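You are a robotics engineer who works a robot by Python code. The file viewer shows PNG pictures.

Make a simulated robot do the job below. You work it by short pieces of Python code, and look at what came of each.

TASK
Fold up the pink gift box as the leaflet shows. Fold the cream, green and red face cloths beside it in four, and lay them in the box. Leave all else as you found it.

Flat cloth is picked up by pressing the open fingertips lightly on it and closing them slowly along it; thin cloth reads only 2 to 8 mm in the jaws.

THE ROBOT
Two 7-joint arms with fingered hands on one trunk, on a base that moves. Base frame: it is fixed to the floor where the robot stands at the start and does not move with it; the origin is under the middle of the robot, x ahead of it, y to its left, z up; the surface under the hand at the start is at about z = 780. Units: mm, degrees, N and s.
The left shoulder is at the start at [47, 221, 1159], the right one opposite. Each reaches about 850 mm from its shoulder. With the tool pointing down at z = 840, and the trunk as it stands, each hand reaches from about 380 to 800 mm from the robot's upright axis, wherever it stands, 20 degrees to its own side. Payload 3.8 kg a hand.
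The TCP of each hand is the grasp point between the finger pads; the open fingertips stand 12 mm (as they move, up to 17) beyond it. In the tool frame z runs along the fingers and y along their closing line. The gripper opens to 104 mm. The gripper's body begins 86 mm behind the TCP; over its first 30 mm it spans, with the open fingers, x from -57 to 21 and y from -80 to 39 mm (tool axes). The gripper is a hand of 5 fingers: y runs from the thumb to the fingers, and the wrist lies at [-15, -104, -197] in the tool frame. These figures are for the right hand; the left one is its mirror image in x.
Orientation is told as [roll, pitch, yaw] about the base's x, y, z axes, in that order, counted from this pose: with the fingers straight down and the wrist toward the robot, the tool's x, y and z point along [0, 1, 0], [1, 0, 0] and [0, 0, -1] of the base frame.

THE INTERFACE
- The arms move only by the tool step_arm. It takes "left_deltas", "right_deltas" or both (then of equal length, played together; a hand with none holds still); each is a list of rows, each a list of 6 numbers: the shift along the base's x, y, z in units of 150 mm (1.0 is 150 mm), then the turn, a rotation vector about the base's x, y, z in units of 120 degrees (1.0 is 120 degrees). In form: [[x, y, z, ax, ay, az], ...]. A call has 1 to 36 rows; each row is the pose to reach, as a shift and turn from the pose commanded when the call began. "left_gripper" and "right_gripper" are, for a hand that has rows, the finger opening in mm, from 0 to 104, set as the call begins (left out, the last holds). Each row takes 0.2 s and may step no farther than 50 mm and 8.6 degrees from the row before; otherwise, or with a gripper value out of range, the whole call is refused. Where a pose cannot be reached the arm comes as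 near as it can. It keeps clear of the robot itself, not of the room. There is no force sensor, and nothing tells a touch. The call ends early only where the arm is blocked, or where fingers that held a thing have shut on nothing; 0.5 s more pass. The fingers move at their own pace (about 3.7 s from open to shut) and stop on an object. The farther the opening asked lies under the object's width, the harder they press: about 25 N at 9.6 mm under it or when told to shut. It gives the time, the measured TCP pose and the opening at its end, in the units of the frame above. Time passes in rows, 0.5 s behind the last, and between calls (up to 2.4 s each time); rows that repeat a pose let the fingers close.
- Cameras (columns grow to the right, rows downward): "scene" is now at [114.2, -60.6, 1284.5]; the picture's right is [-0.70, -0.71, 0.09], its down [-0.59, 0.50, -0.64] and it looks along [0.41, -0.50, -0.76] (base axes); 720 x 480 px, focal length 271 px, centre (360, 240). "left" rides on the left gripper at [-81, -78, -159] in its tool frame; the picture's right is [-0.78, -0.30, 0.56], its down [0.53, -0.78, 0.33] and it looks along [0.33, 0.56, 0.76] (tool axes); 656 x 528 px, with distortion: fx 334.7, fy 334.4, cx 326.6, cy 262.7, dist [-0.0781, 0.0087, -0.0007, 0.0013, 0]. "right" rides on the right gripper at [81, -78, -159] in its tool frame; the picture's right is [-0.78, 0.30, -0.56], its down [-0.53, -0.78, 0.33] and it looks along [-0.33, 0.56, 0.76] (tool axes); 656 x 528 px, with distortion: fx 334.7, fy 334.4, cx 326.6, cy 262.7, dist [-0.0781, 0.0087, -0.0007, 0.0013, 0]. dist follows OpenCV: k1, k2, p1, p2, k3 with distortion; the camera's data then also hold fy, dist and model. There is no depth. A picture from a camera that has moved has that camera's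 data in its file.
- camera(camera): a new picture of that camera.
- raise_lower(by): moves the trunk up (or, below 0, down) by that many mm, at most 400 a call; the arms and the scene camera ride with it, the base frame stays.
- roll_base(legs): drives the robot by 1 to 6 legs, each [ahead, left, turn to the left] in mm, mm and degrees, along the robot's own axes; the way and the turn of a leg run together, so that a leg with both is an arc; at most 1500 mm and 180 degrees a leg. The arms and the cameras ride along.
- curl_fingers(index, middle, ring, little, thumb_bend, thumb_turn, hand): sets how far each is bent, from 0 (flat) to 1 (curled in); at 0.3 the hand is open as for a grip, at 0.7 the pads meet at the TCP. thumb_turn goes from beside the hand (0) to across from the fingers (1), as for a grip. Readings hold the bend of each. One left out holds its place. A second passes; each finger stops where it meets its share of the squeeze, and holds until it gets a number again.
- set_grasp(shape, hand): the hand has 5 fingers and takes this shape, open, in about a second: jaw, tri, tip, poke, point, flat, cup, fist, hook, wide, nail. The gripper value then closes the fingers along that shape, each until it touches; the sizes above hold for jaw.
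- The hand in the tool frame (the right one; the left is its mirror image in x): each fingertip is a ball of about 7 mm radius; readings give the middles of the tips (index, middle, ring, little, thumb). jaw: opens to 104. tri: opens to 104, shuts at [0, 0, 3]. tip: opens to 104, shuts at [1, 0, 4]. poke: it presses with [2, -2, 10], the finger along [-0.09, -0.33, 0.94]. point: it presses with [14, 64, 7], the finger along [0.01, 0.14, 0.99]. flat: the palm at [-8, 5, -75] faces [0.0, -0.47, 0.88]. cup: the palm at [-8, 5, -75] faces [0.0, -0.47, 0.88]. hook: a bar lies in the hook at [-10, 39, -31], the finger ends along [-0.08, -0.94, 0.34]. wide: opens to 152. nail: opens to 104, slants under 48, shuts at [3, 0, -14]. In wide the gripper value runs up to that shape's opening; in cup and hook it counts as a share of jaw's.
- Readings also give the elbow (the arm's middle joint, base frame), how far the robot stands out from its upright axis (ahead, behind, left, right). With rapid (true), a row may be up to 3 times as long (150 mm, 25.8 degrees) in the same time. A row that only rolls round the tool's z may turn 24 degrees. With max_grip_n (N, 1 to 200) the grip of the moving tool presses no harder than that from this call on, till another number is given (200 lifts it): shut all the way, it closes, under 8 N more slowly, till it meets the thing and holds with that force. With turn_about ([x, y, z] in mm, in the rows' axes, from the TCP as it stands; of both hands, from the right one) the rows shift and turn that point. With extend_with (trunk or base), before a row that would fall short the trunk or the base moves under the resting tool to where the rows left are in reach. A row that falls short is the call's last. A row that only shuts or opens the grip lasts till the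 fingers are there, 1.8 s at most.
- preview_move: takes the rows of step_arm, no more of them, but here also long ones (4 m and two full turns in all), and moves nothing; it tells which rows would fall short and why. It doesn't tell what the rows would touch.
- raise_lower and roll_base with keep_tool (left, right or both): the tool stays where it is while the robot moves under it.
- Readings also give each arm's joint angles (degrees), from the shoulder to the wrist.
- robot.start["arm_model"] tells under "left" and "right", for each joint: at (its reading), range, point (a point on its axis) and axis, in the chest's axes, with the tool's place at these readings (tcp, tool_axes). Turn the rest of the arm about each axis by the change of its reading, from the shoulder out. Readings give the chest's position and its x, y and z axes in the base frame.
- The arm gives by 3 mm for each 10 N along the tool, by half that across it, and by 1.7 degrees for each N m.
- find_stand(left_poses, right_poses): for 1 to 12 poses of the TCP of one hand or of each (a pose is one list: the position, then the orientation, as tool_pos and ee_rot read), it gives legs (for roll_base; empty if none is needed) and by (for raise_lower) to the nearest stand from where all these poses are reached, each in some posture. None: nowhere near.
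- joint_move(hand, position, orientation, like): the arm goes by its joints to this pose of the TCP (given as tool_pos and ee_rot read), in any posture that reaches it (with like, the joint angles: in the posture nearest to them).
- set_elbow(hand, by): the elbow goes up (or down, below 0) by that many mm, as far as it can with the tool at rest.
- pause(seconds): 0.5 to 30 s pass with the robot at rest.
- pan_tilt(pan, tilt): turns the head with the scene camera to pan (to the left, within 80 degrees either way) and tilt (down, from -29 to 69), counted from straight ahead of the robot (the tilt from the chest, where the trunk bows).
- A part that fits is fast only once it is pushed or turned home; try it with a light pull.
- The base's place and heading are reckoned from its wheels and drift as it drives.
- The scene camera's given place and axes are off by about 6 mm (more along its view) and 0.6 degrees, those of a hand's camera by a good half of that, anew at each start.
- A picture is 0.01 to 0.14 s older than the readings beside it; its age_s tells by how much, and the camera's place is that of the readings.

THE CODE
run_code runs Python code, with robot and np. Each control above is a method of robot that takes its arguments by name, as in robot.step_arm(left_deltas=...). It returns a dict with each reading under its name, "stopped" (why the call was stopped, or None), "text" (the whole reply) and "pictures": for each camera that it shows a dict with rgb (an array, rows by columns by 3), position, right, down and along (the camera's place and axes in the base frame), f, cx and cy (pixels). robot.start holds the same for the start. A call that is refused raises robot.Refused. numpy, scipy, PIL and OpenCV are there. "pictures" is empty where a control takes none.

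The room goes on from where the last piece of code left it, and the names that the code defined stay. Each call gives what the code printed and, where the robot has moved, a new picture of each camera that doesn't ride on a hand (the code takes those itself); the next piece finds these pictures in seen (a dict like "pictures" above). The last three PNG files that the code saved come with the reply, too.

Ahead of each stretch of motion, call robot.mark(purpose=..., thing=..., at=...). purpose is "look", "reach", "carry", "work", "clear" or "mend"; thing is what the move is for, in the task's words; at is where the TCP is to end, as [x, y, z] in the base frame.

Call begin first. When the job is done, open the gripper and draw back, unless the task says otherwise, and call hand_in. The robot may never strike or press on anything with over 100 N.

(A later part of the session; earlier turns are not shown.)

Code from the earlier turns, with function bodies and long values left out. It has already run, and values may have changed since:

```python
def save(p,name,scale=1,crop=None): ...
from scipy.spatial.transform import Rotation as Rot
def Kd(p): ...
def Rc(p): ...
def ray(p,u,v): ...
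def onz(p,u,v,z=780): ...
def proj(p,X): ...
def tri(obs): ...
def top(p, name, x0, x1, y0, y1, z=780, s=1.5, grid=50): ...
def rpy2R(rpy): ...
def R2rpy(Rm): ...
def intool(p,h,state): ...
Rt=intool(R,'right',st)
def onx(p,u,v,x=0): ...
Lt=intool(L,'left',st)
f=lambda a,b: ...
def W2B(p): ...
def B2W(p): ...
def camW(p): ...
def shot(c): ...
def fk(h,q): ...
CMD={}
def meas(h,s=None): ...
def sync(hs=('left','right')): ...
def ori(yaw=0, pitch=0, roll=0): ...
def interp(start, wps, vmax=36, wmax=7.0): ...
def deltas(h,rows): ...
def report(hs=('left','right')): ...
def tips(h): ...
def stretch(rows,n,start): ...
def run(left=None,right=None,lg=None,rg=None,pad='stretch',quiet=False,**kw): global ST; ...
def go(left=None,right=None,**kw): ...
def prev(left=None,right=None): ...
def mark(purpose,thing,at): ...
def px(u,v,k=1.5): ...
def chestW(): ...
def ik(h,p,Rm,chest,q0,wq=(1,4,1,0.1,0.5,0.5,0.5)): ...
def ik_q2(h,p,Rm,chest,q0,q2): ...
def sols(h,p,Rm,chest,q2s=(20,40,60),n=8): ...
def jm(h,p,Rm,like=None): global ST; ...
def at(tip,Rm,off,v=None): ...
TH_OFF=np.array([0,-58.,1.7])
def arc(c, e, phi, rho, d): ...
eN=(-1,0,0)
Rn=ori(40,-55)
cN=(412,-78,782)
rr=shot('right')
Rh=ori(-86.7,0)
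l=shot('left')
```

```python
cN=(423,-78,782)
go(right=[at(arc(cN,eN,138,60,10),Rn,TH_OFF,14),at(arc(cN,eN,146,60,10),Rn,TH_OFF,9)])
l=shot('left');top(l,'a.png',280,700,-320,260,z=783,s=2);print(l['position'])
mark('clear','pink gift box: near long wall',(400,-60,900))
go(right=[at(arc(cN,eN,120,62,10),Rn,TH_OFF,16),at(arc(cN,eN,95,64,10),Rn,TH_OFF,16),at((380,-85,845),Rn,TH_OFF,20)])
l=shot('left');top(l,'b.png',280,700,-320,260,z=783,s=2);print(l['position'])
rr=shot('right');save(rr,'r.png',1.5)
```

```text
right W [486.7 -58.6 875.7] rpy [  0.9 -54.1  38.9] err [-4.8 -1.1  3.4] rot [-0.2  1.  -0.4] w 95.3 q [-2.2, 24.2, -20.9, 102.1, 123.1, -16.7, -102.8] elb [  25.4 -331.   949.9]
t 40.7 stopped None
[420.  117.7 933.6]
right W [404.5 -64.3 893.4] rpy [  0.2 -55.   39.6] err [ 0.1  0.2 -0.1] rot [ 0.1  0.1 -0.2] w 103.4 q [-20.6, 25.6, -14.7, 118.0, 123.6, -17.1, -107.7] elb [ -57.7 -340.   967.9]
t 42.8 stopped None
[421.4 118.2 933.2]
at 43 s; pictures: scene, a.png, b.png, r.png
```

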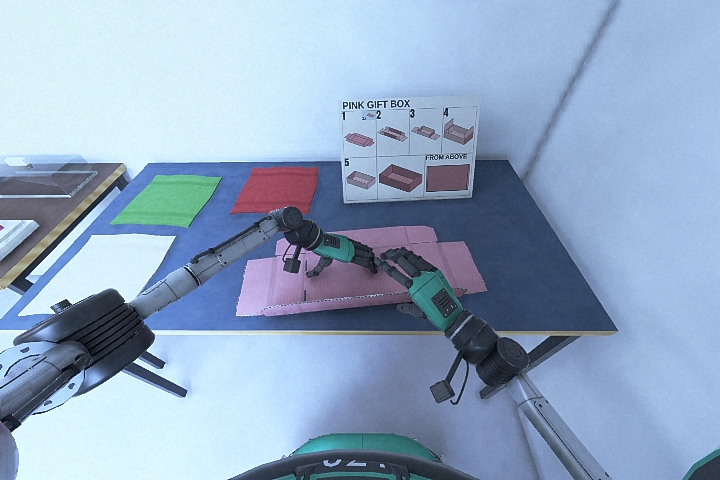

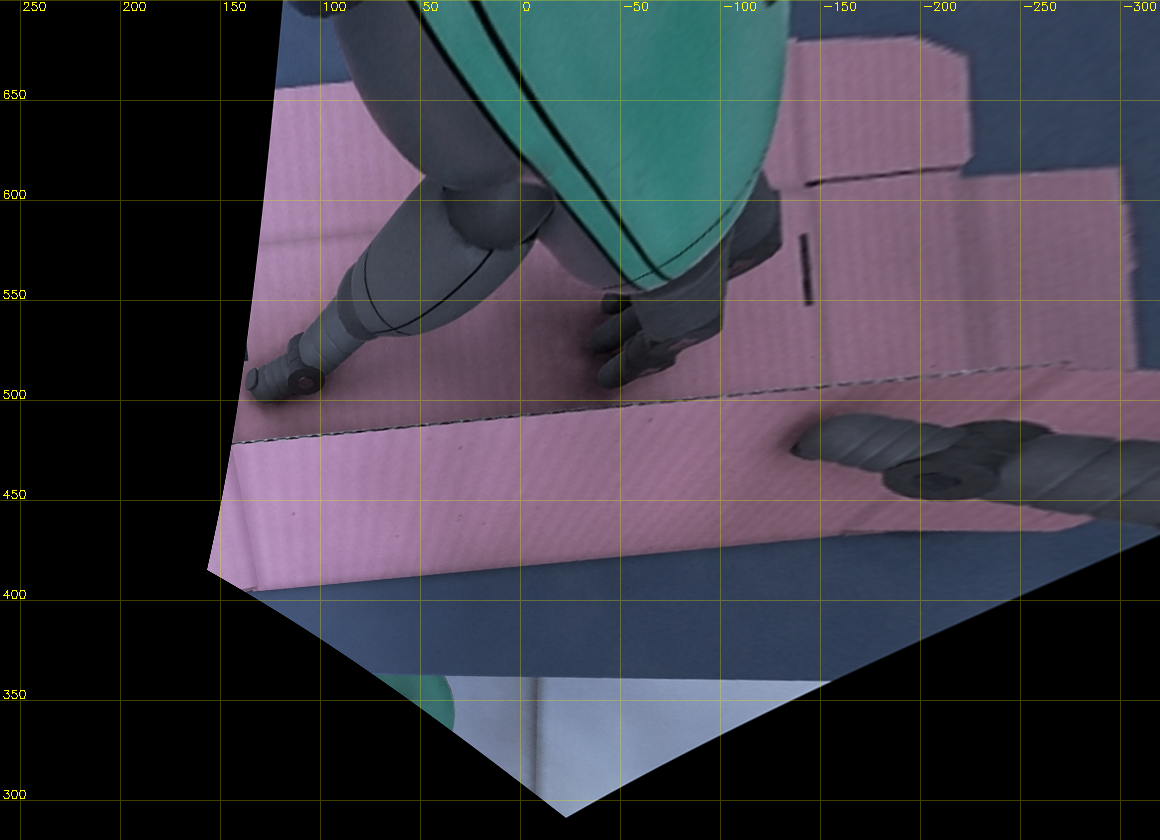

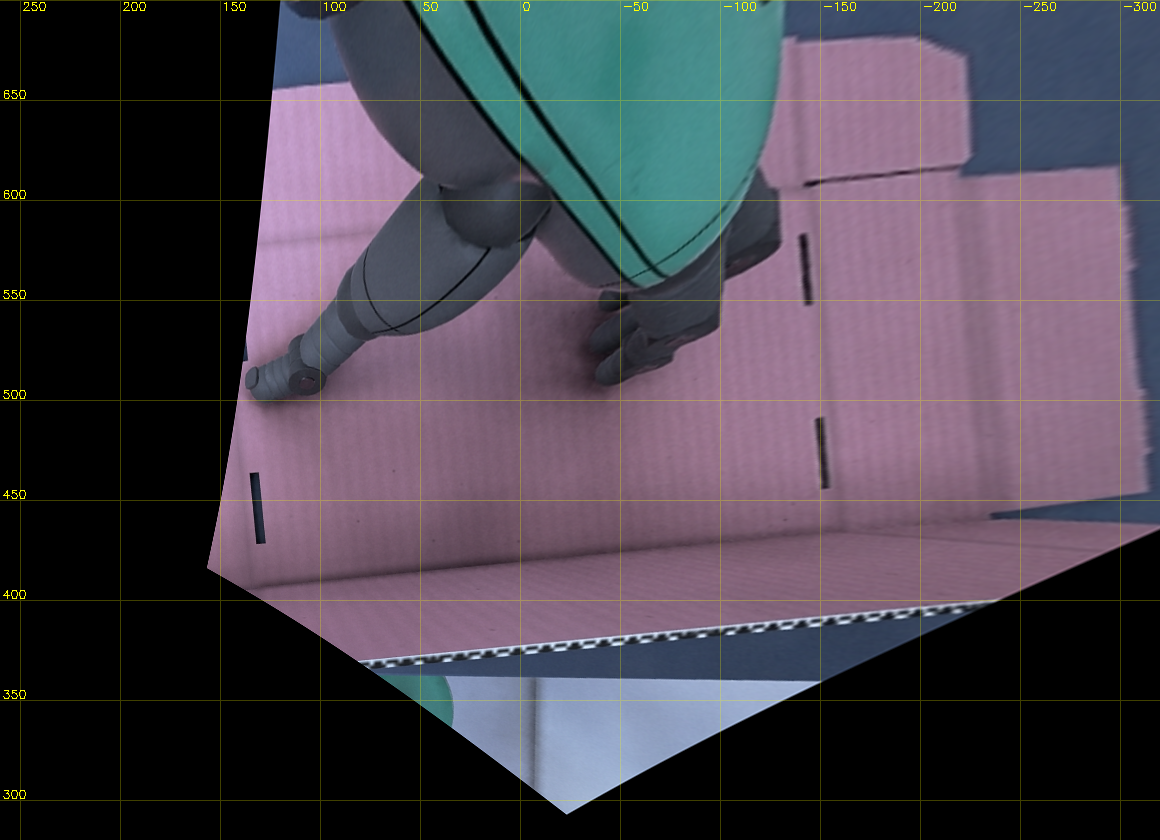

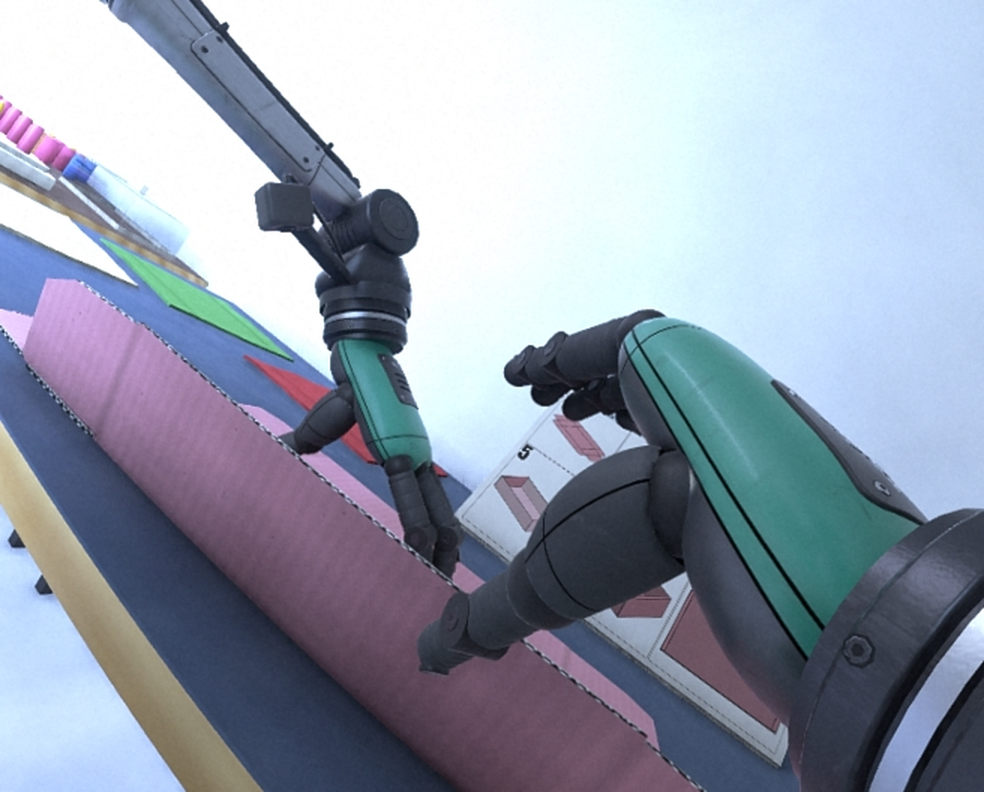

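```python
def camat(h,p,Rm):
    T=Rt if h=='right' else Lt
    q=dict(T);q['position']=np.array(p)+Rm@T['position']
    for k in('right','down','along'):q[k]=Rm@T[k]
    return q
c=camat('right',(387.5,-227,860.8),ori(39.8,-50.1))
pl=np.array([504.2,-78.1,797.7]);Rl=rpy2R([0.4,-0.2,-89.6])
ct=dict(c);ct['position']=Rl.T@(c['position']-pl)
for k in('right','down','along'):ct[k]=Rl.T@c[k]
for nm,uv,x in [('itip',(500,925),-5.5),('nail',(490,985),-8),('DIP',(570,850),-13),('PIP',(693,700),-14),('MCP',(820,345),-8),('ttip',(190,595),0),('IP',(210,430),-9),('tMCP',(375,235),0)]:
    print(nm,onx(ct,175+uv[0]/8-.44,190+uv[1]/8-.44,x))
# box pose from the last left picture
def toppx(u,v,x1=700,y1=260,s=2): return np.array([x1-v/s,y1-u/s])
for nm,uv in [('slotNL',(257,508)),('slotNR',(822,453)),('slotFR',(806,270)),('FR',(806,184))]: print(nm,toppx(*uv))
```

```text
itip [-5.5 35.1  4.5]
nail [-8.  40.1 10.2]
DIP [-13.   41.2 -11.5]
PIP [-14.   43.9 -36.3]
MCP [ -8.   27.  -79.7]
ttip [  0.  -37.5   2.3]
IP [ -9.  -43.  -19.9]
tMCP [  0.  -45.3 -53.6]
slotNL [446.  131.5]
slotNR [ 473.5 -151. ]
slotFR [ 565. -143.]
FR [ 608. -143.]
at 43 s; pictures: none, as the robot has not moved
```

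```python
BOX=dict(c=np.array([505.5,-5.8]),yaw=5.56)
def bR(): return Rot.from_euler('z',BOX['yaw'],degrees=True).as_matrix()
def bx(u,v,z): return np.r_[BOX['c'],0]+bR()@np.array([u,v,z],float)
def bo(yaw=0,pitch=0,roll=0): return bR()@ori(yaw,pitch,roll)
def nearpt(phi,rho,v): return bx(-86.5-rho*np.cos(np.radians(phi))+1,v,782+rho*np.sin(np.radians(phi)))
mark('reach','pink gift box: near long wall',nearpt(78,48,-35))
go(left=[((509,46,825),None,30),((560,75,850),bo(-55),30),(bx(125,100,850),bo(0),30)],
   right=[(nearpt(78,118,-45),bo(22,-35),15),(nearpt(78,95,-35),bo(0,-12),10),(nearpt(78,48,-35),bo(0,-12),12)],rg=40)
ST=robot.set_grasp(shape='hook',hand='left')
print(ST['left_fingertips'],ST['left_bend']);print(tips('right'))
l=shot('left');rr=shot('right');save(l,'l.png',1.5);save(rr,'r.png',1.5)
```

```text
left W [567.5  79.  851.3] rpy [ -0.2   0.2 -42.1] err [-52.7 -26.9   1.3] rot [ -0.1   0.3 -47.7] w 152.0 q [52.5, 33.0, -59.1, 83.1, 57.0, -53.8, -1.4] elb [ 237.2  356.8 1062.9]
right W [400.8 -56.4 884.4] rpy [  0.8 -23.9  15.7] err [-13.   -6.5  55.4] rot [  2.9 -11.6  10.4] w 40.3 q [16.8, 46.3, -57.2, 132.4, 163.9, 59.7, -116.9] elb [  91.4 -416.  1012. ]
t 45.0 stopped None
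[[-7.4, 33.9, -16.6], [10.2, 38.1, -8.8], [28.0, 34.6, -13.2], [47.6, 24.9, -28.1], [-48.8, 49.8, -41.8]] [0.58, 0.51, 0.53, 0.63, 0.34, 0.15]
[[425.  -43.1 890.9]
 [429.4 -60.2 891.7]
 [432.9 -75.4 894.8]
 [435.  -91.6 906.5]
 [377.7 -62.3 870. ]]
at 47 s; pictures: scene, l.png, r.png
```

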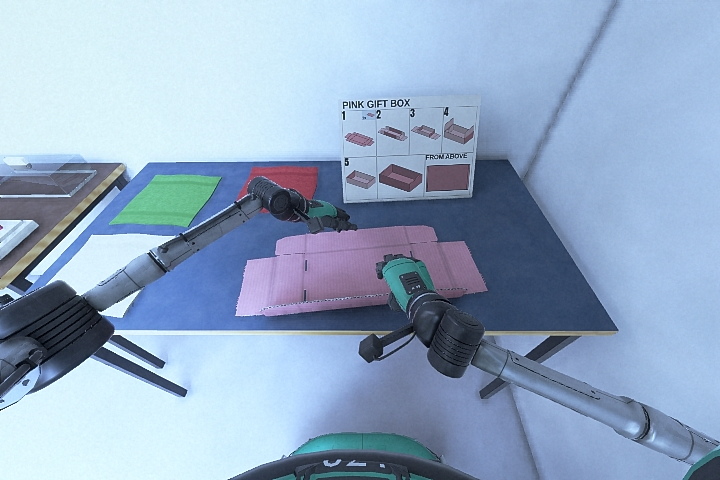

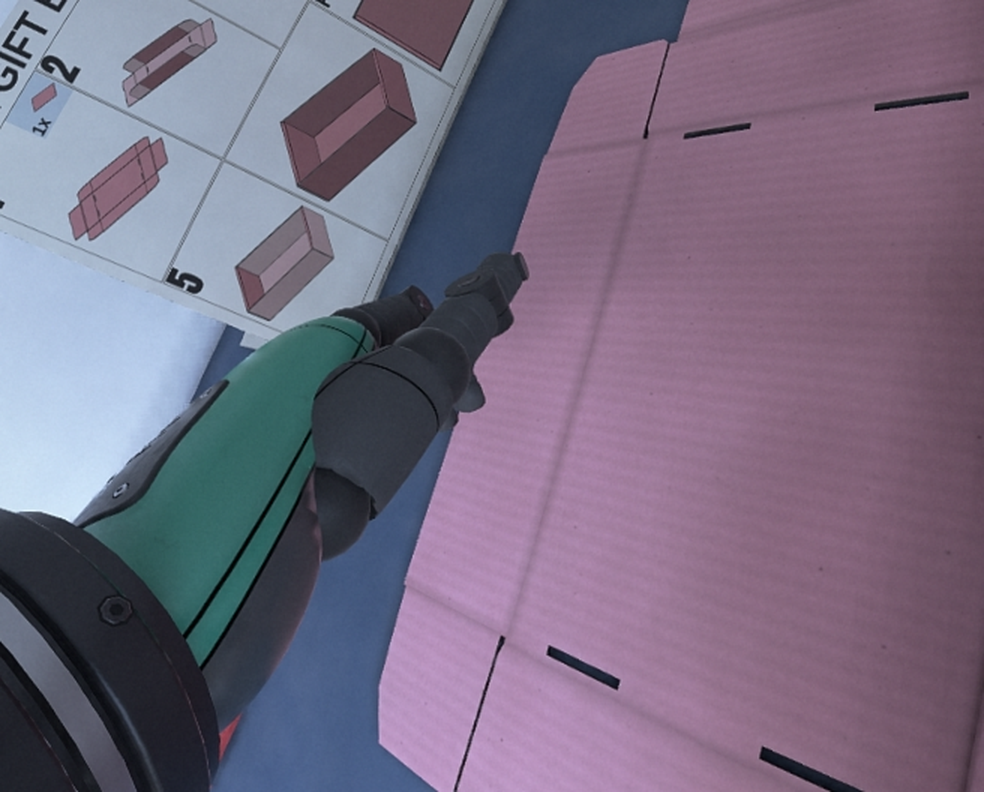

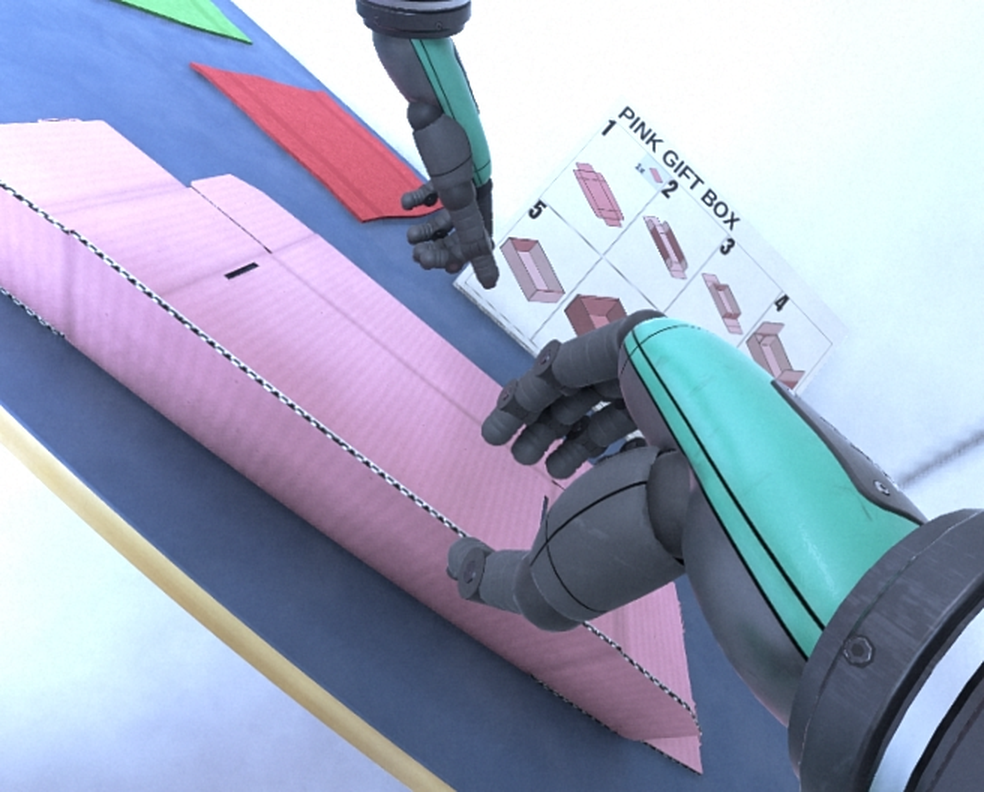

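```python
sync();ch=chestW();print(ch[0])
q0=np.array(ST['right_joint angles'])
tgt,Rm=nearpt(78,125,-35),bo(0,-12)
out=sols('right',tgt,Rm,ch,q2s=(30,45,60),n=6)
for q in out:
  if q[5]<0:
    print('->',q)
    for t in np.linspace(0,1,7):
        a,b,pts=fk('right',q0+(q-q0)*t);Rr=ch[1]@b;pp=ch[0]+ch[1]@a
        print('   ',pp,'thumb',pp+Rr@[0,-28,12],'idx',pp+Rr@[-20,28,12],'cam',pp+Rr@[81,-78,-159],'elb',ch[0]+ch[1]@pts[3])
```

```text
[  -9.8   -0.1 1224.7]
[ 15.7  30.  -48.6 132.3  -8.2 -83.4  50.7] [  99.8 -348.9  967.9]
[ 106.7   30.  -131.4  132.3 -157.8   73.8  -60.1] [ 288.7 -350.4 1261.3]
-> [ 15.7  30.  -48.6 132.3  -8.2 -83.4  50.7]
    [401.3 -56.6 884.4] thumb [381.4 -62.1 862.1] idx [436.1 -67.5 884.6] cam [248.8 -17.5 999. ] elb [  90.9 -415.9 1011.7]
    [ 417.9   21.5 1004.6] thumb [408.3  24.5 975.9] idx [ 452.3   15.1 1014.7] cam [ 232.   -9. 1054.] elb [  92.8 -405.6 1003.2]
    [ 355.8   86.9 1067.5] thumb [ 350.3   91.6 1037.9] idx [ 387.9   91.7 1084. ] cam [ 191.8  -18.  1071.9] elb [  94.5 -394.9  995.1]
    [ 291.7  121.4 1039.6] thumb [ 285.8  118.9 1009.8] idx [ 320.2  139.  1054. ] cam [ 169.4  -27.7 1066.8] elb [  96.1 -383.9  987.6]
    [285.7 108.9 963.4] thumb [276.1  95.8 937.6] idx [315.2 130.1 966.5] cam [ 173.3  -18.  1059.2] elb [  97.5 -372.5  980.5]
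    [336.3  47.  905.8] thumb [317.8  31.6 887.1] idx [371.2  54.8 899. ] cam [ 208.6    9.4 1048. ] elb [  98.7 -360.8  973.9]
    [397.9 -51.5 904.3] thumb [373.2 -53.9 886.8] idx [429.6 -68.5 898.4] cam [ 281.2   18.6 1043.6] elb [  99.8 -348.9  967.9]
at 47 s; pictures: none, as the robot has not moved
```

```python
for nm,tgt,Rm in [('pre',nearpt(78,95,-35),bo(0,-15)),('pinch',nearpt(78,48,-35),bo(0,-12)),('pinch-20',nearpt(78,48,-35),bo(0,-22)),('pinch y',nearpt(78,48,-35),bo(0,-20,-20)),('pinch y2',nearpt(78,48,-35),bo(0,-20,20)),('tilt',nearpt(56,48,-35),bo(0,-40))]:
    for q2 in(0,15,30,45):
        q,e,el=ik_q2('right',tgt,Rm,ch,q0,q2);print(nm,q,round(e,1),el)
print(sols('right',bx(-28,-45,790),bo(90,0),ch,q2s=(30,),n=6))
```

```text
pre [ -12.9    0.   -28.   128.6  156.1   63.5 -162. ] 0.0 [ -31.6 -207.1  935.3]
pre [  -3.6   15.   -35.7  128.6  159.5   69.6 -145.9] 0.0 [  13.8 -280.3  935.1]
pre [   8.    28.6  -48.1  128.7  161.    74.  -128.1] 10.5 [  65.4 -342.5  957.6]
pre [  20.1   39.9  -62.7  129.9  161.    75.  -111.6] 30.5 [ 106.8 -389.4  994.9]
pinch [ -11.2   -0.   -26.3  120.6  157.9   60.  -160.7] 0.0 [ -22.7 -208.   933.5]
pinch [  -2.3   14.9  -35.6  120.5  161.    65.5 -143.9] 0.8 [  20.3 -280.   934.8]
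pinch [   8.4   28.   -49.4  120.9  161.    69.2 -125.4] 15.4 [  67.2 -339.1  956.3]
pinch [  20.5   38.9  -64.6  122.2  161.    69.8 -108.7] 35.7 [ 108.2 -384.7  992. ]
pinch-20 [ -18.1    0.   -25.7  120.7  150.3   44.3 -156.8] 0.0 [ -57.1 -207.9  941.7]
pinch-20 [  -9.3   15.   -34.9  120.7  149.1   52.3 -138.6] 0.0 [ -14.7 -280.4  938. ]
pinch-20 [   5.4   30.   -50.   120.7  151.4   61.5 -119.7] 0.0 [  52.6 -348.1  958.7]
pinch-20 [ 43.9  43.2 -89.  121.3 161.   72.9 -89.8] 6.9 [ 176.6 -400.8 1043.8]
pinch y [ -10.     0.   -37.9  113.1  124.9   62.  -146.9] 0.0 [ -19.8 -202.9  933.3]
pinch y [   4.9   15.   -51.7  113.1  135.1   76.6 -133.9] 0.0 [  50.4 -274.8  934.6]
pinch y [  43.9   29.   -89.   113.6  161.    95.  -104.5] 3.7 [ 200.3 -338.7 1015.8]
pinch y [  43.8   34.5  -89.1  117.7  161.    91.3 -103.6] 39.6 [ 192.  -363.9 1025. ]
pinch y2 [ -18.9    5.1  -25.2  120.2  161.    36.8 -147.6] 51.2 [ -61.  -234.1  942.9]
pinch y2 [ -13.2   18.9  -30.4  120.2  161.    37.  -132.2] 37.6 [ -31.3 -301.2  946.1]
pinch y2 [  -4.2   32.4  -38.9  120.3  161.    38.6 -116. ] 23.7 [  13.1 -362.4  965.3]
pinch y2 [ 13.4  46.1 -56.3 120.6 161.   42.2 -96.4] 9.4 [  78.7 -415.  1007.6]
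tilt [ -29.     0.   -23.8  115.6  106.5   17.2 -116.8] 0.0 [-107.9 -208.4  962.5]
tilt [ -20.7   15.   -33.9  115.6  108.    32.  -105.8] 0.0 [ -69.5 -280.3  951.8]
tilt [ -6.2  30.  -50.1 115.6 114.   49.  -95.8] 0.0 [  -0.9 -347.6  958.9]
tilt [ 31.4  42.7 -90.  116.5 128.1  73.3 -78.5] 8.5 [ 134.7 -398.6 1014.1]
[ 60.6  30.  -78.4  71.7  99.7 -57.4 -68.7] [ 253.6 -344.2 1080.4]
[  75.    30.  -101.6   71.7  119.5  -46.9  -73.4] [ 277.8 -344.4 1129.7]
[  75.1   30.  -101.8   71.7  -60.3   46.8  106.5] [ 278.  -344.5 1130.2]
[ 60.5  30.  -78.2  71.7 -80.5  57.5 111.3] [ 253.3 -344.3 1079.9]
[array([ 60.6,  30. , -78.4,  71.7,  99.7, -57.4, -68.7]), array([  75. ,   30. , -101.6,   71.7,  119.5,  -46.9,  -73.4]), array([  75.1,   30. , -101.8,   71.7,  -60.3,   46.8,  106.5]), array([ 60.5,  30. , -78.2,  71.7, -80.5,  57.5, 111.3])]
at 47 s; pictures: none, as the robot has not moved
```

```python
KEYS=('time_s','left_','right_','trunk','robot x','stands','chest','head')
def extra(s): return '\n'.join(x for x in s['text'].split('\n') if not x.startswith(KEYS))
def run(left=None,right=None,lg=None,rg=None,pad='stretch',quiet=False,**kw):
    global ST
    rows={h:v for h,v in(('left',left),('right',right)) if v}
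    n=max(len(v) for v in rows.values())
    for h in rows:
        rows[h]=stretch(rows[h],n,CMD[h]) if pad=='stretch' else rows[h]+[rows[h][-1]]*(n-len(rows[h]))
    nch=int(np.ceil(n/36));sz=int(np.ceil(n/nch))
    for i in range(0,n,sz):
        a=dict(kw)
        for h in rows: a[h+'_deltas']=deltas(h,rows[h][i:i+sz])
        pv=robot.preview_move(**{k:v for k,v in a.items() if k.endswith('_deltas')})['text']
        if 'every row is in reach' not in pv and 'extend_with' not in kw:
            print('PREVIEW:',pv);raise RuntimeError('not moved')
        if i==0:
            if lg is not None:a['left_gripper']=lg
            if rg is not None:a['right_gripper']=rg
        ST=robot.step_arm(**a)
        for h in rows: CMD[h]=rows[h][min(i+sz,n)-1]
        ex=extra(ST)
        if ex.strip(): print('TEXT:',ex)
        if ST['stopped'] or any(np.linalg.norm(meas(h)[0]-CMD[h][0])>16 for h in rows):
            print('STOPPED',ST['stopped']);report(rows.keys());sync(rows.keys());raise RuntimeError('stopped')
    if not quiet: report(rows.keys())
    return True
Rp=bo(0,-22,-10)
go(left=[(bx(150,100,850),bo(0),25)],right=[(nearpt(76,92,-35),Rp,8),(nearpt(77,47,-35),Rp,12)])
print(tips('right'));print(tips('left'))
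l=shot('left');rr=shot('right');save(l,'l.png',1.5);save(rr,'r.png',1.5)
```

```text
TEXT: left joints allow a turn about the tool's z of: [70.0, -60.0]
right joints allow a turn about the tool's z of: [90.0, -20.0]
left W [644.5 108.5 849.7] rpy [0.3 0.1 5.6] err [-0.6  0.2 -0.3] rot [0.3 0.1 0. ] w 39.9 q [55.2, 19.3, -55.6, 67.8, 22.7, -65.4, 48.1] elb [ 264.1  292.9 1058.2]
right W [413.  -49.6 827.8] rpy [ -9.9 -21.9   5.5] err [-0.2  0.3  0. ] rot [ 0.1  0.1 -0. ] w 40.3 q [17.0, 29.9, -63.3, 117.7, 148.1, 76.2, -115.8] elb [ 100.2 -345.   966. ]
t 48.6 stopped None
[[439.4 -41.8 832.5]
 [439.5 -59.1 836.3]
 [439.2 -73.8 842.1]
 [437.6 -87.8 856.5]
 [388.3 -52.  814.4]]
[[678.1 103.6 865.5]
 [680.5 121.7 859.7]
 [672.2 139.5 865.7]
 [661.1 157.5 879.6]
 [697.4  64.  891.5]]
at 49 s; pictures: scene, l.png, r.png
```

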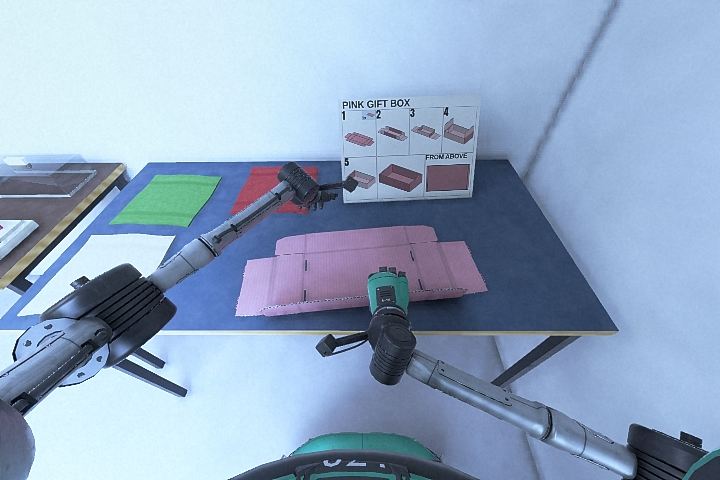

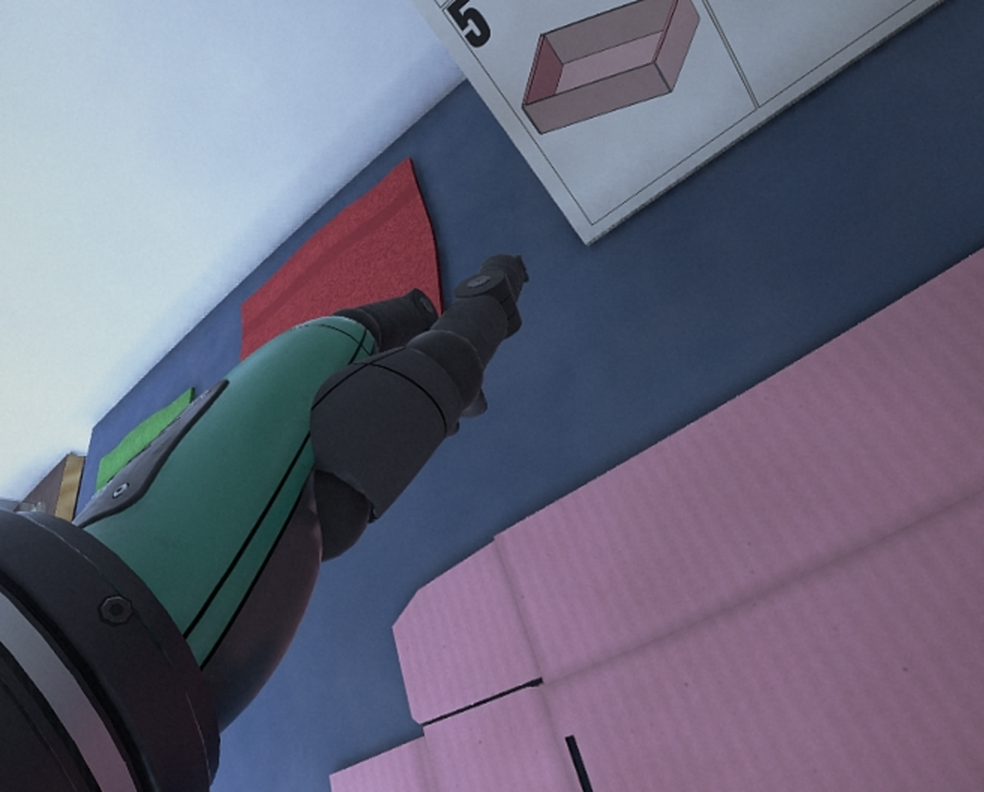

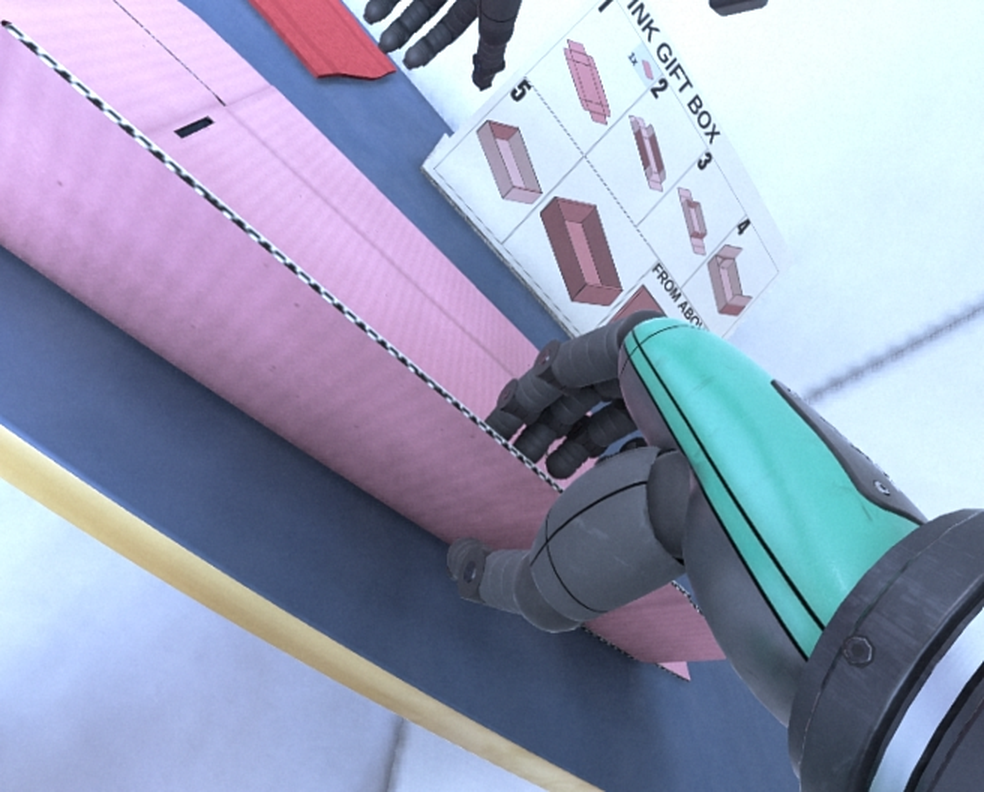

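```python
mark('work','pink gift box: tilt the blank to lift the far wall',nearpt(55,47,-35))
go(right=[(CMD['right'][0],Rp)]*3,rg=0,max_grip_n=12)
def rot_about(pose,pt,axis,deg):
    Q=Rot.from_rotvec(np.array(axis,float)/np.linalg.norm(axis)*np.radians(deg)).as_matrix()
    return (pt+Q@(pose[0]-pt),Q@pose[1])
p0=CMD['right'];piv=bx(-86.5,0,782);ax=bR()@[0,1,0]
go(left=[(bx(152,100,785),bo(0),14)],right=[rot_about(p0,piv,ax,-a) for a in(4,9,14,18,21)])
l=shot('left');rr=shot('right');save(l,'l.png',1.5);save(rr,'r.png',1.5)
```

```text
TEXT: right joints allow a turn about the tool's z of: [90.0, -20.0]
right W [413.1 -49.9 827.7] rpy [-10.  -21.9   5.6] err [-0.1  0.  -0.1] rot [-0.   0.1  0. ] w 0.0 q [17.0, 29.9, -63.3, 117.7, 148.1, 76.3, -115.9] elb [ 100.2 -345.   966. ]
t 51.2 stopped None
TEXT: left joints allow a turn about the tool's z of: [60.0, -50.0]
right joints allow a turn about the tool's z of: [90.0, -70.0]
left W [646.6 109.2 784.4] rpy [0.4 0.2 5.4] err [-0.5  0.7 -0.6] rot [ 0.4  0.2 -0.2] w 39.9 q [53.4, 15.6, -58.6, 56.8, 20.7, -55.5, 49.3] elb [ 261.2  272.9 1046.7]
right W [397.9 -51.6 821.5] rpy [-10.1 -42.7   5.7] err [ 0.4 -0.2  0.2] rot [-0.1  0.3  0.1] w 0.0 q [11.4, 32.2, -70.9, 111.2, 115.3, 72.1, -93.3] elb [  70.4 -353.1  964. ]
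t 52.6 stopped None
at 53 s; pictures: scene, l.png, r.png
```

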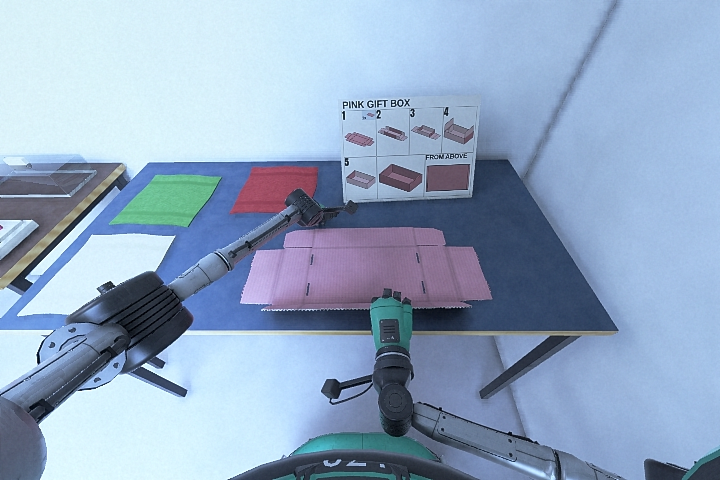

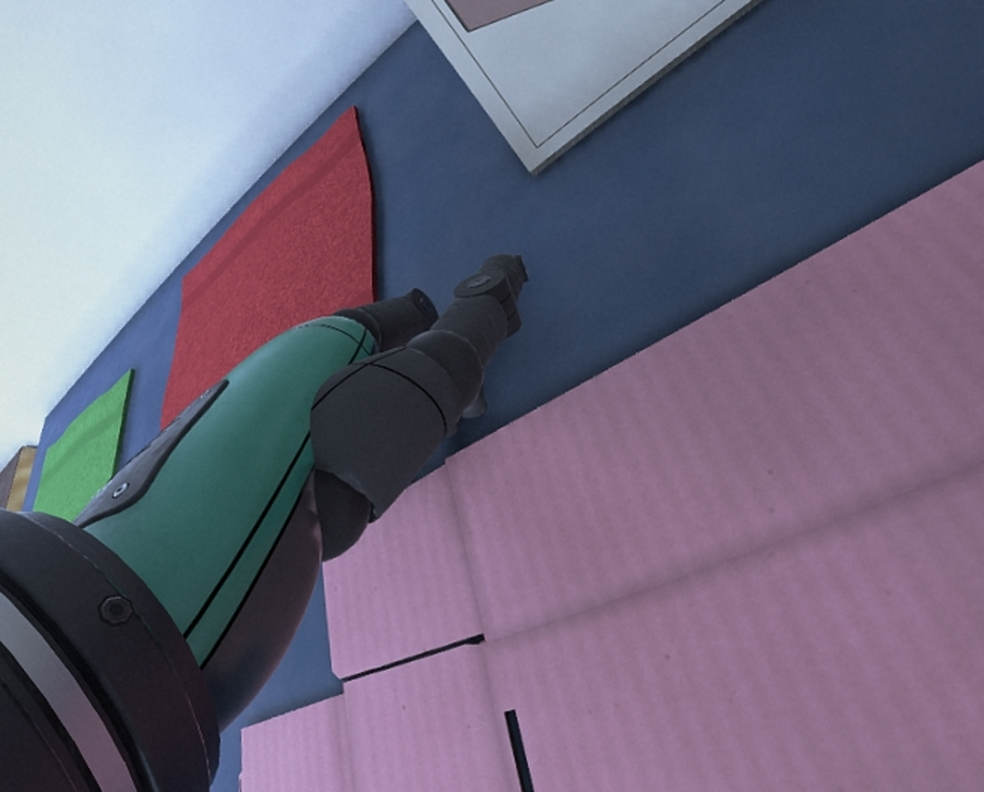

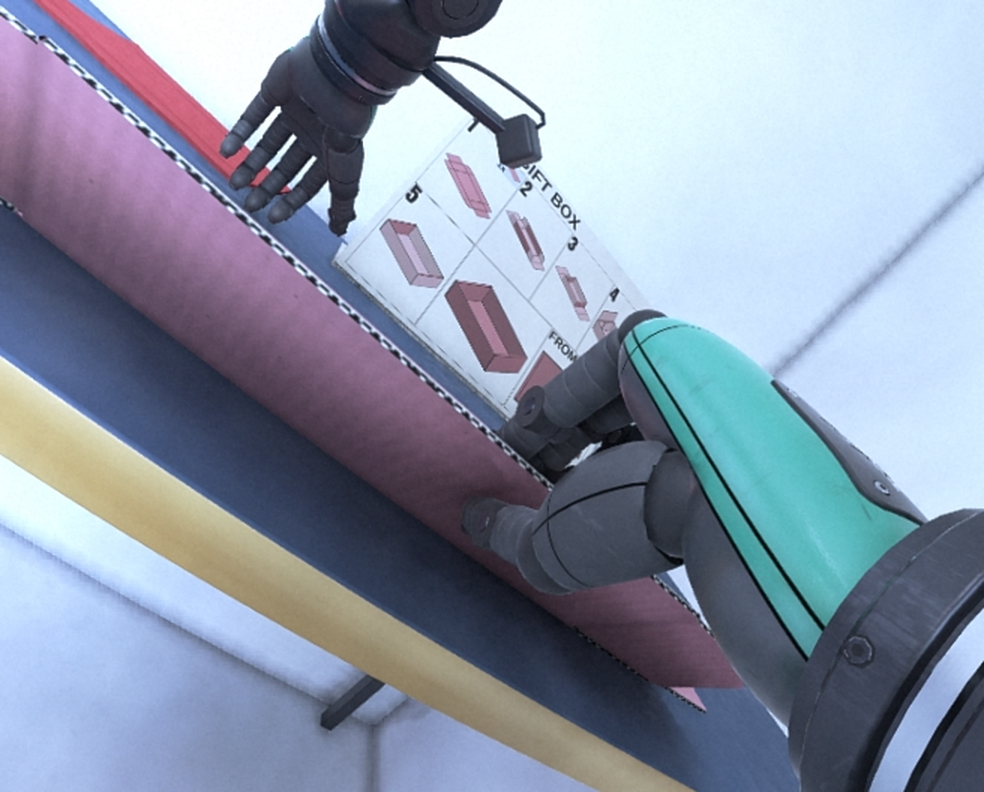

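```python
s=shot('scene');save(s,'s.png',5,(230,200,510,330))
print(ST['right_fingertips'],ST['right_bend'])
for z in(783,795,810):
    print(z,[onz(l,*px(*uv),z)[:2] for uv in[(483,638),(447,458),(342,680),(509,711),(984,160),(242,728)]])
```

```text
[[6.7, 2.0, 3.9], [-10.4, 3.1, 2.4], [-26.9, 2.0, 1.7], [-41.7, 2.6, -11.4], [0.4, -11.7, 2.7]] [0.71, 0.71, 0.71, 0.72, 0.67, 1.0]
783 [array([596.8, 129.6]), array([668.9, 129.1]), array([597.6, 204.6]), array([572.5, 125.4]), array([670.5, -74.9]), array([589.3, 279.5])]
795 [array([595.3, 121.3]), array([662. , 120.8]), array([596. , 190.7]), array([572.8, 117.5]), array([663.4, -67.8]), array([588.4, 259.9])]
810 [array([593.5, 111. ]), array([653.3, 110.6]), array([594.1, 173.3]), array([573.2, 107.5]), array([654.6, -58.9]), array([587.2, 235.6])]
at 53 s; pictures: s.png
```

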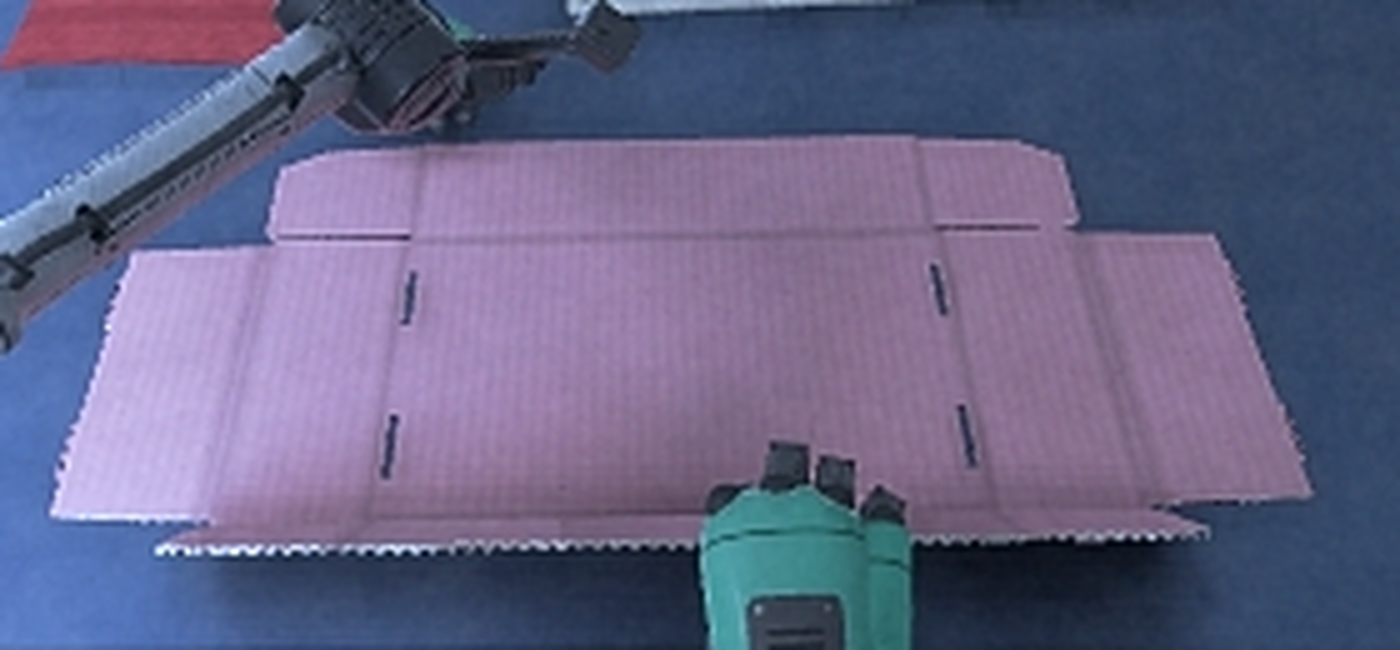

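```python
f=lambda a,b:(230+a/5-.4,200+b/5-.4)
for nm,uv in [('FL',(412,238)),('FR',(937,229)),('NL',(365,521)),('NR',(997,508)),('FLtop',(422,146)),('FRtop',(915,136)),('innerNL',(51,516)),('innerNR',(1312,495))]:
    print(nm,onz(s,*f(*uv),783))
for z in(830,840,850): print(z,onz(s,*f(500,547),z),onz(rr,*px(300,265),z),onz(rr,*px(150,135),z))
print(rr['position'])
for z in(780,785,790): print(z,onz(rr,*px(300,445),z),onz(rr,*px(100,280),z),onz(rr,*px(705,711),z))
```

```text
FL [600.4 127.1 783. ]
FR [ 604.6 -162.8  783. ]
NL [427.6 129.9 783. ]
NR [ 431.9 -165.2  783. ]
FLtop [671.2 129.  783. ]
FRtop [ 677.  -160.6  783. ]
innerNL [431.4 276.7 783. ]
innerNR [ 437.5 -315.   783. ]
830 [389.1  60.7 830. ] [439.3  51.3 830. ] [436.5 116.5 830. ]
840 [383.8  59.5 840. ] [390.1  48.8 840. ] [388.   98.4 840. ]
850 [378.6  58.3 850. ] [341.   46.3 850. ] [339.5  80.2 850. ]
[234.3  40.8 871.7]
780 [418.7   7.2 780. ] [428.7  98.6 780. ] [ 433.9 -319.9  780. ]
785 [408.6   9.1 785. ] [418.1  95.5 785. ] [ 423.  -300.3  785. ]
790 [398.6  10.9 790. ] [407.5  92.3 790. ] [ 412.1 -280.6  790. ]
at 53 s; pictures: none, as the robot has not moved
```

```python
BOX=dict(c=np.array([510.3,-18.]),yaw=0.8)
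p0=CMD['right'];piv=bx(-86.5,0,782);ax=bR()@[0,1,0]
d=np.array([0.6,0,-0.8])*1.5
go(right=[rot_about((p0[0]+d,p0[1]),piv,ax,-a) for a in(4,9,14)])
l=shot('left');rr=shot('right');save(l,'l.png',1.5);save(rr,'r.png',1.5)
s=shot('scene');save(s,'s.png',5,(230,200,510,330))
```

```text
TEXT: right joints allow a turn about the tool's z of: [90.0, -90.0]
right W [389.7 -51.5 813. ] rpy [-12.3 -56.9   7.4] err [-0.3  0.1  0.2] rot [-0.1  0.   0.1] w 0.0 q [10.8, 29.6, -75.4, 99.6, 95.4, 76.6, -77.9] elb [  66.3 -341.   956.9]
t 53.8 stopped None
at 54 s; pictures: scene, l.png, r.png, s.png
```

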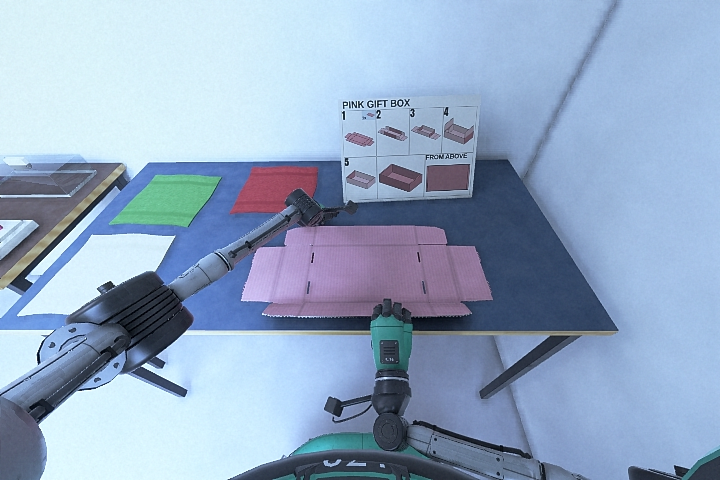

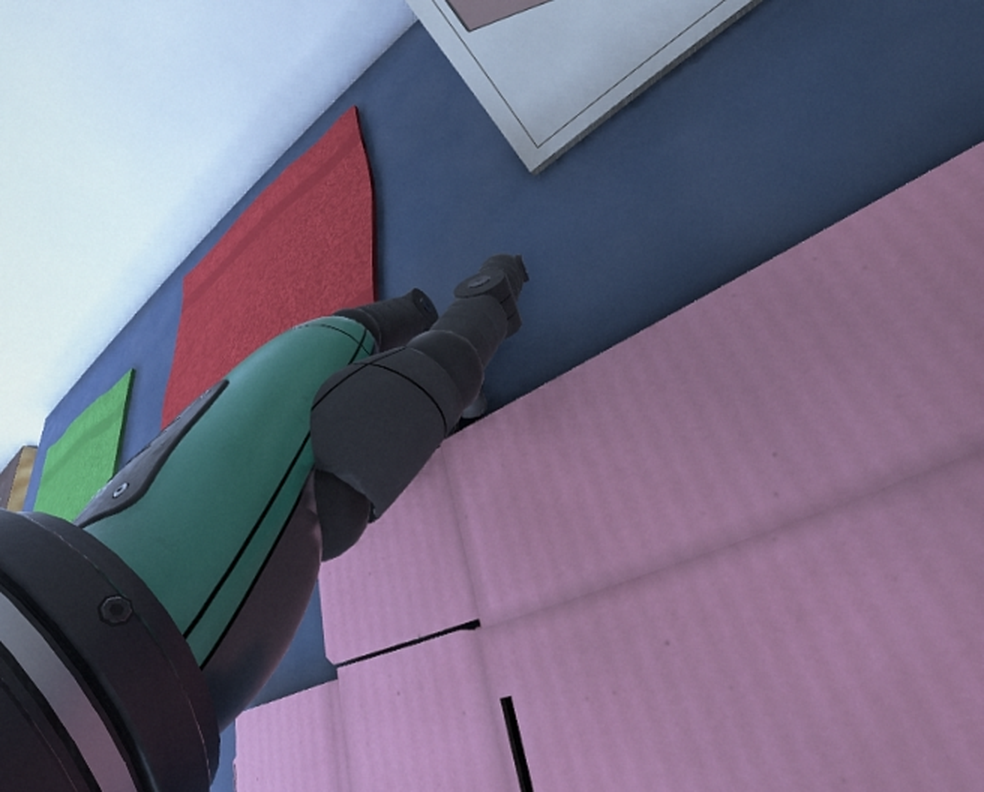

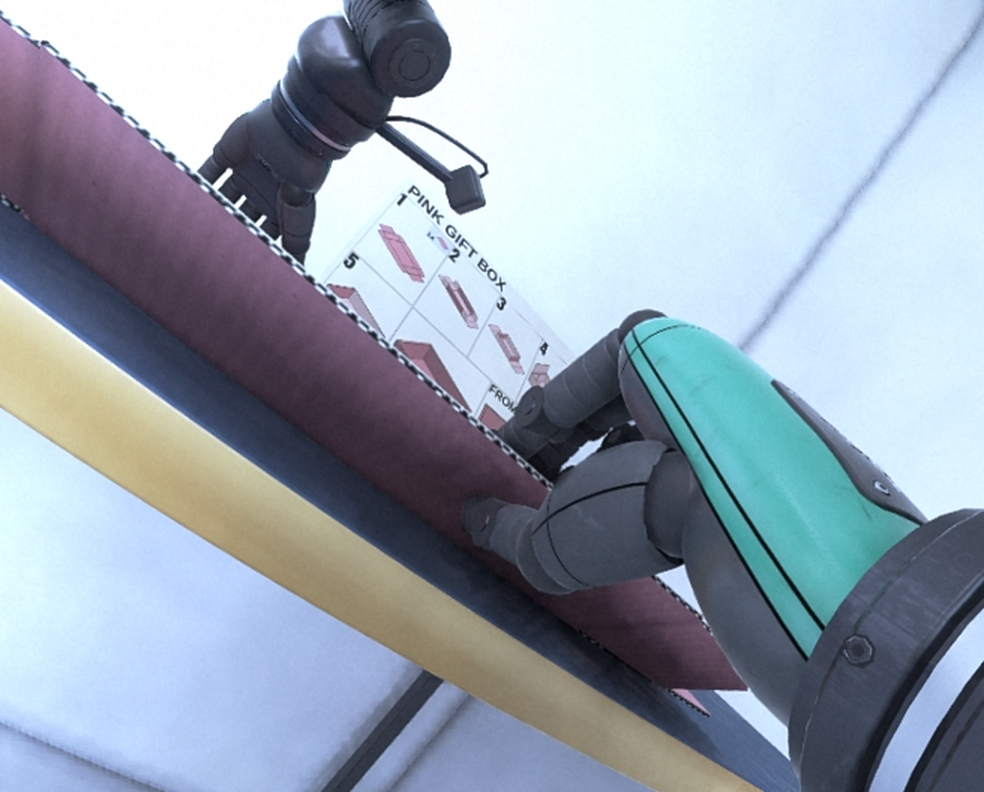

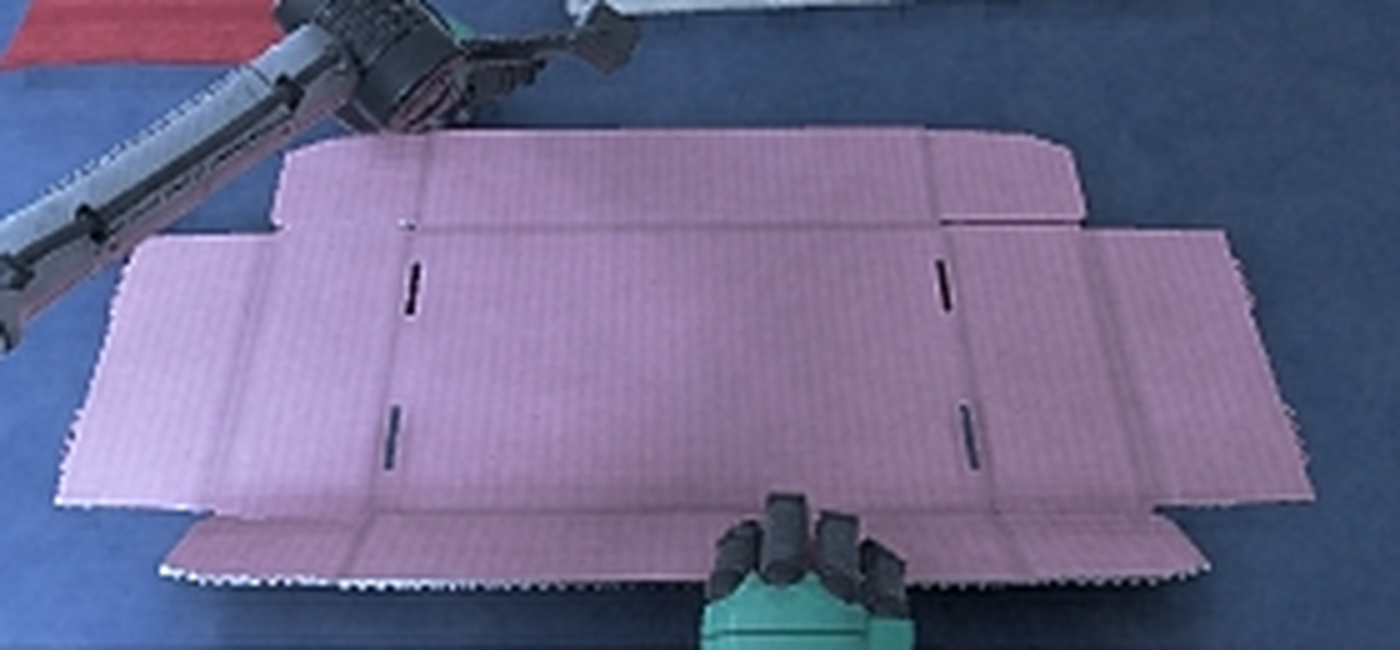

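```python
for z in(783,788,793,800):
    print(z,[onz(l,*px(*uv),z)[:2] for uv in[(479,624),(337,665),(505,698),(984,142),(500,408),(236,713)]])
for nm,uv in [('FL',(414,226)),('FR',(942,223)),('NL',(372,513)),('NR',(999,509)),('FLtop',(433,131)),('FRtop',(923,127)),('innerNL',(56,501)),('innerNR',(1314,498))]:
    print(nm,onz(s,*f(*uv),783))
off=np.array([3.6,-2.5,0])
s2=dict(s);s2['position']=s['position']-off
print(tri([(l,*px(479,624)),(s2,*f(414,226))]),tri([(l,*px(505,698)),(s2,*f(417,263))]))
for z in(820,830,840): print(z,onz(s,*f(500,583),z),onz(rr,*px(300,265),z))
```

```text
783 [array([601.8, 130. ]), array([604. , 206.9]), array([576.6, 125.9]), array([675.9, -78.4]), array([677.8,  98.7]), array([596.7, 284.6])]
788 [array([601.1, 126.6]), array([603.2, 201. ]), array([576.6, 122.5]), array([672.8, -75.4]), array([674.6,  96.2]), array([596.1, 276.3])]
793 [array([600.3, 123.1]), array([602.3, 195.1]), array([576.6, 119.2]), array([669.7, -72.3]), array([671.5,  93.7]), array([595.5, 268. ])]
800 [array([599.2, 118.3]), array([601.1, 186.9]), array([576.6, 114.5]), array([665.3, -68. ]), array([667. ,  90.3]), array([594.6, 256.3])]
FL [609.1 126.8 783. ]
FR [ 608.8 -166.3  783. ]
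NL [431.6 127.1 783. ]
NR [ 431.2 -166.1  783. ]
FLtop [683.5 123.7 783. ]
FRtop [ 684.4 -166.5  783. ]
innerNL [439.2 276.4 783. ]
innerNR [ 435.8 -315.5  783. ]
(array([601.5, 127.9, 786.9]), [0.5921424935775206, 0.5921424935774734]) (array([576.7, 124.1, 785.7]), [0.07777643959937934, 0.0777764395994592])
820 [377.7  60.6 820. ] [179.   38.9 820. ]
830 [372.7  59.5 830. ] [380.5  49.  830. ]
840 [367.8  58.3 840. ] [582.   59.1 840. ]
at 54 s; pictures: none, as the robot has not moved
```

```python
BOX=dict(c=np.array([513.,-19.]),yaw=-0.3)
p0=CMD['right'];piv=bx(-86.5,0,782);ax=bR()@[0,1,0]
go(right=[rot_about((p0[0]+[0,0,1.0],p0[1]),piv,ax,-a) for a in(3.5,7)])
l=shot('left');save(l,'l.png',1.5)
s=shot('scene');save(s,'s.png',5,(230,200,510,330))
```

```text
TEXT: right joints allow a turn about the tool's z of: [0.0, -90.0]
right W [387.8 -51.5 810.9] rpy [-13.1 -61.3   8. ] err [1.4 0.1 1.8] rot [ 0.1  2.6 -0. ] w 0.0 q [10.9, 28.2, -76.5, 95.2, 90.3, 79.2, -73.6] elb [  67.5 -334.5  954.1]
t 54.6 stopped None
at 55 s; pictures: scene, l.png, s.png
```

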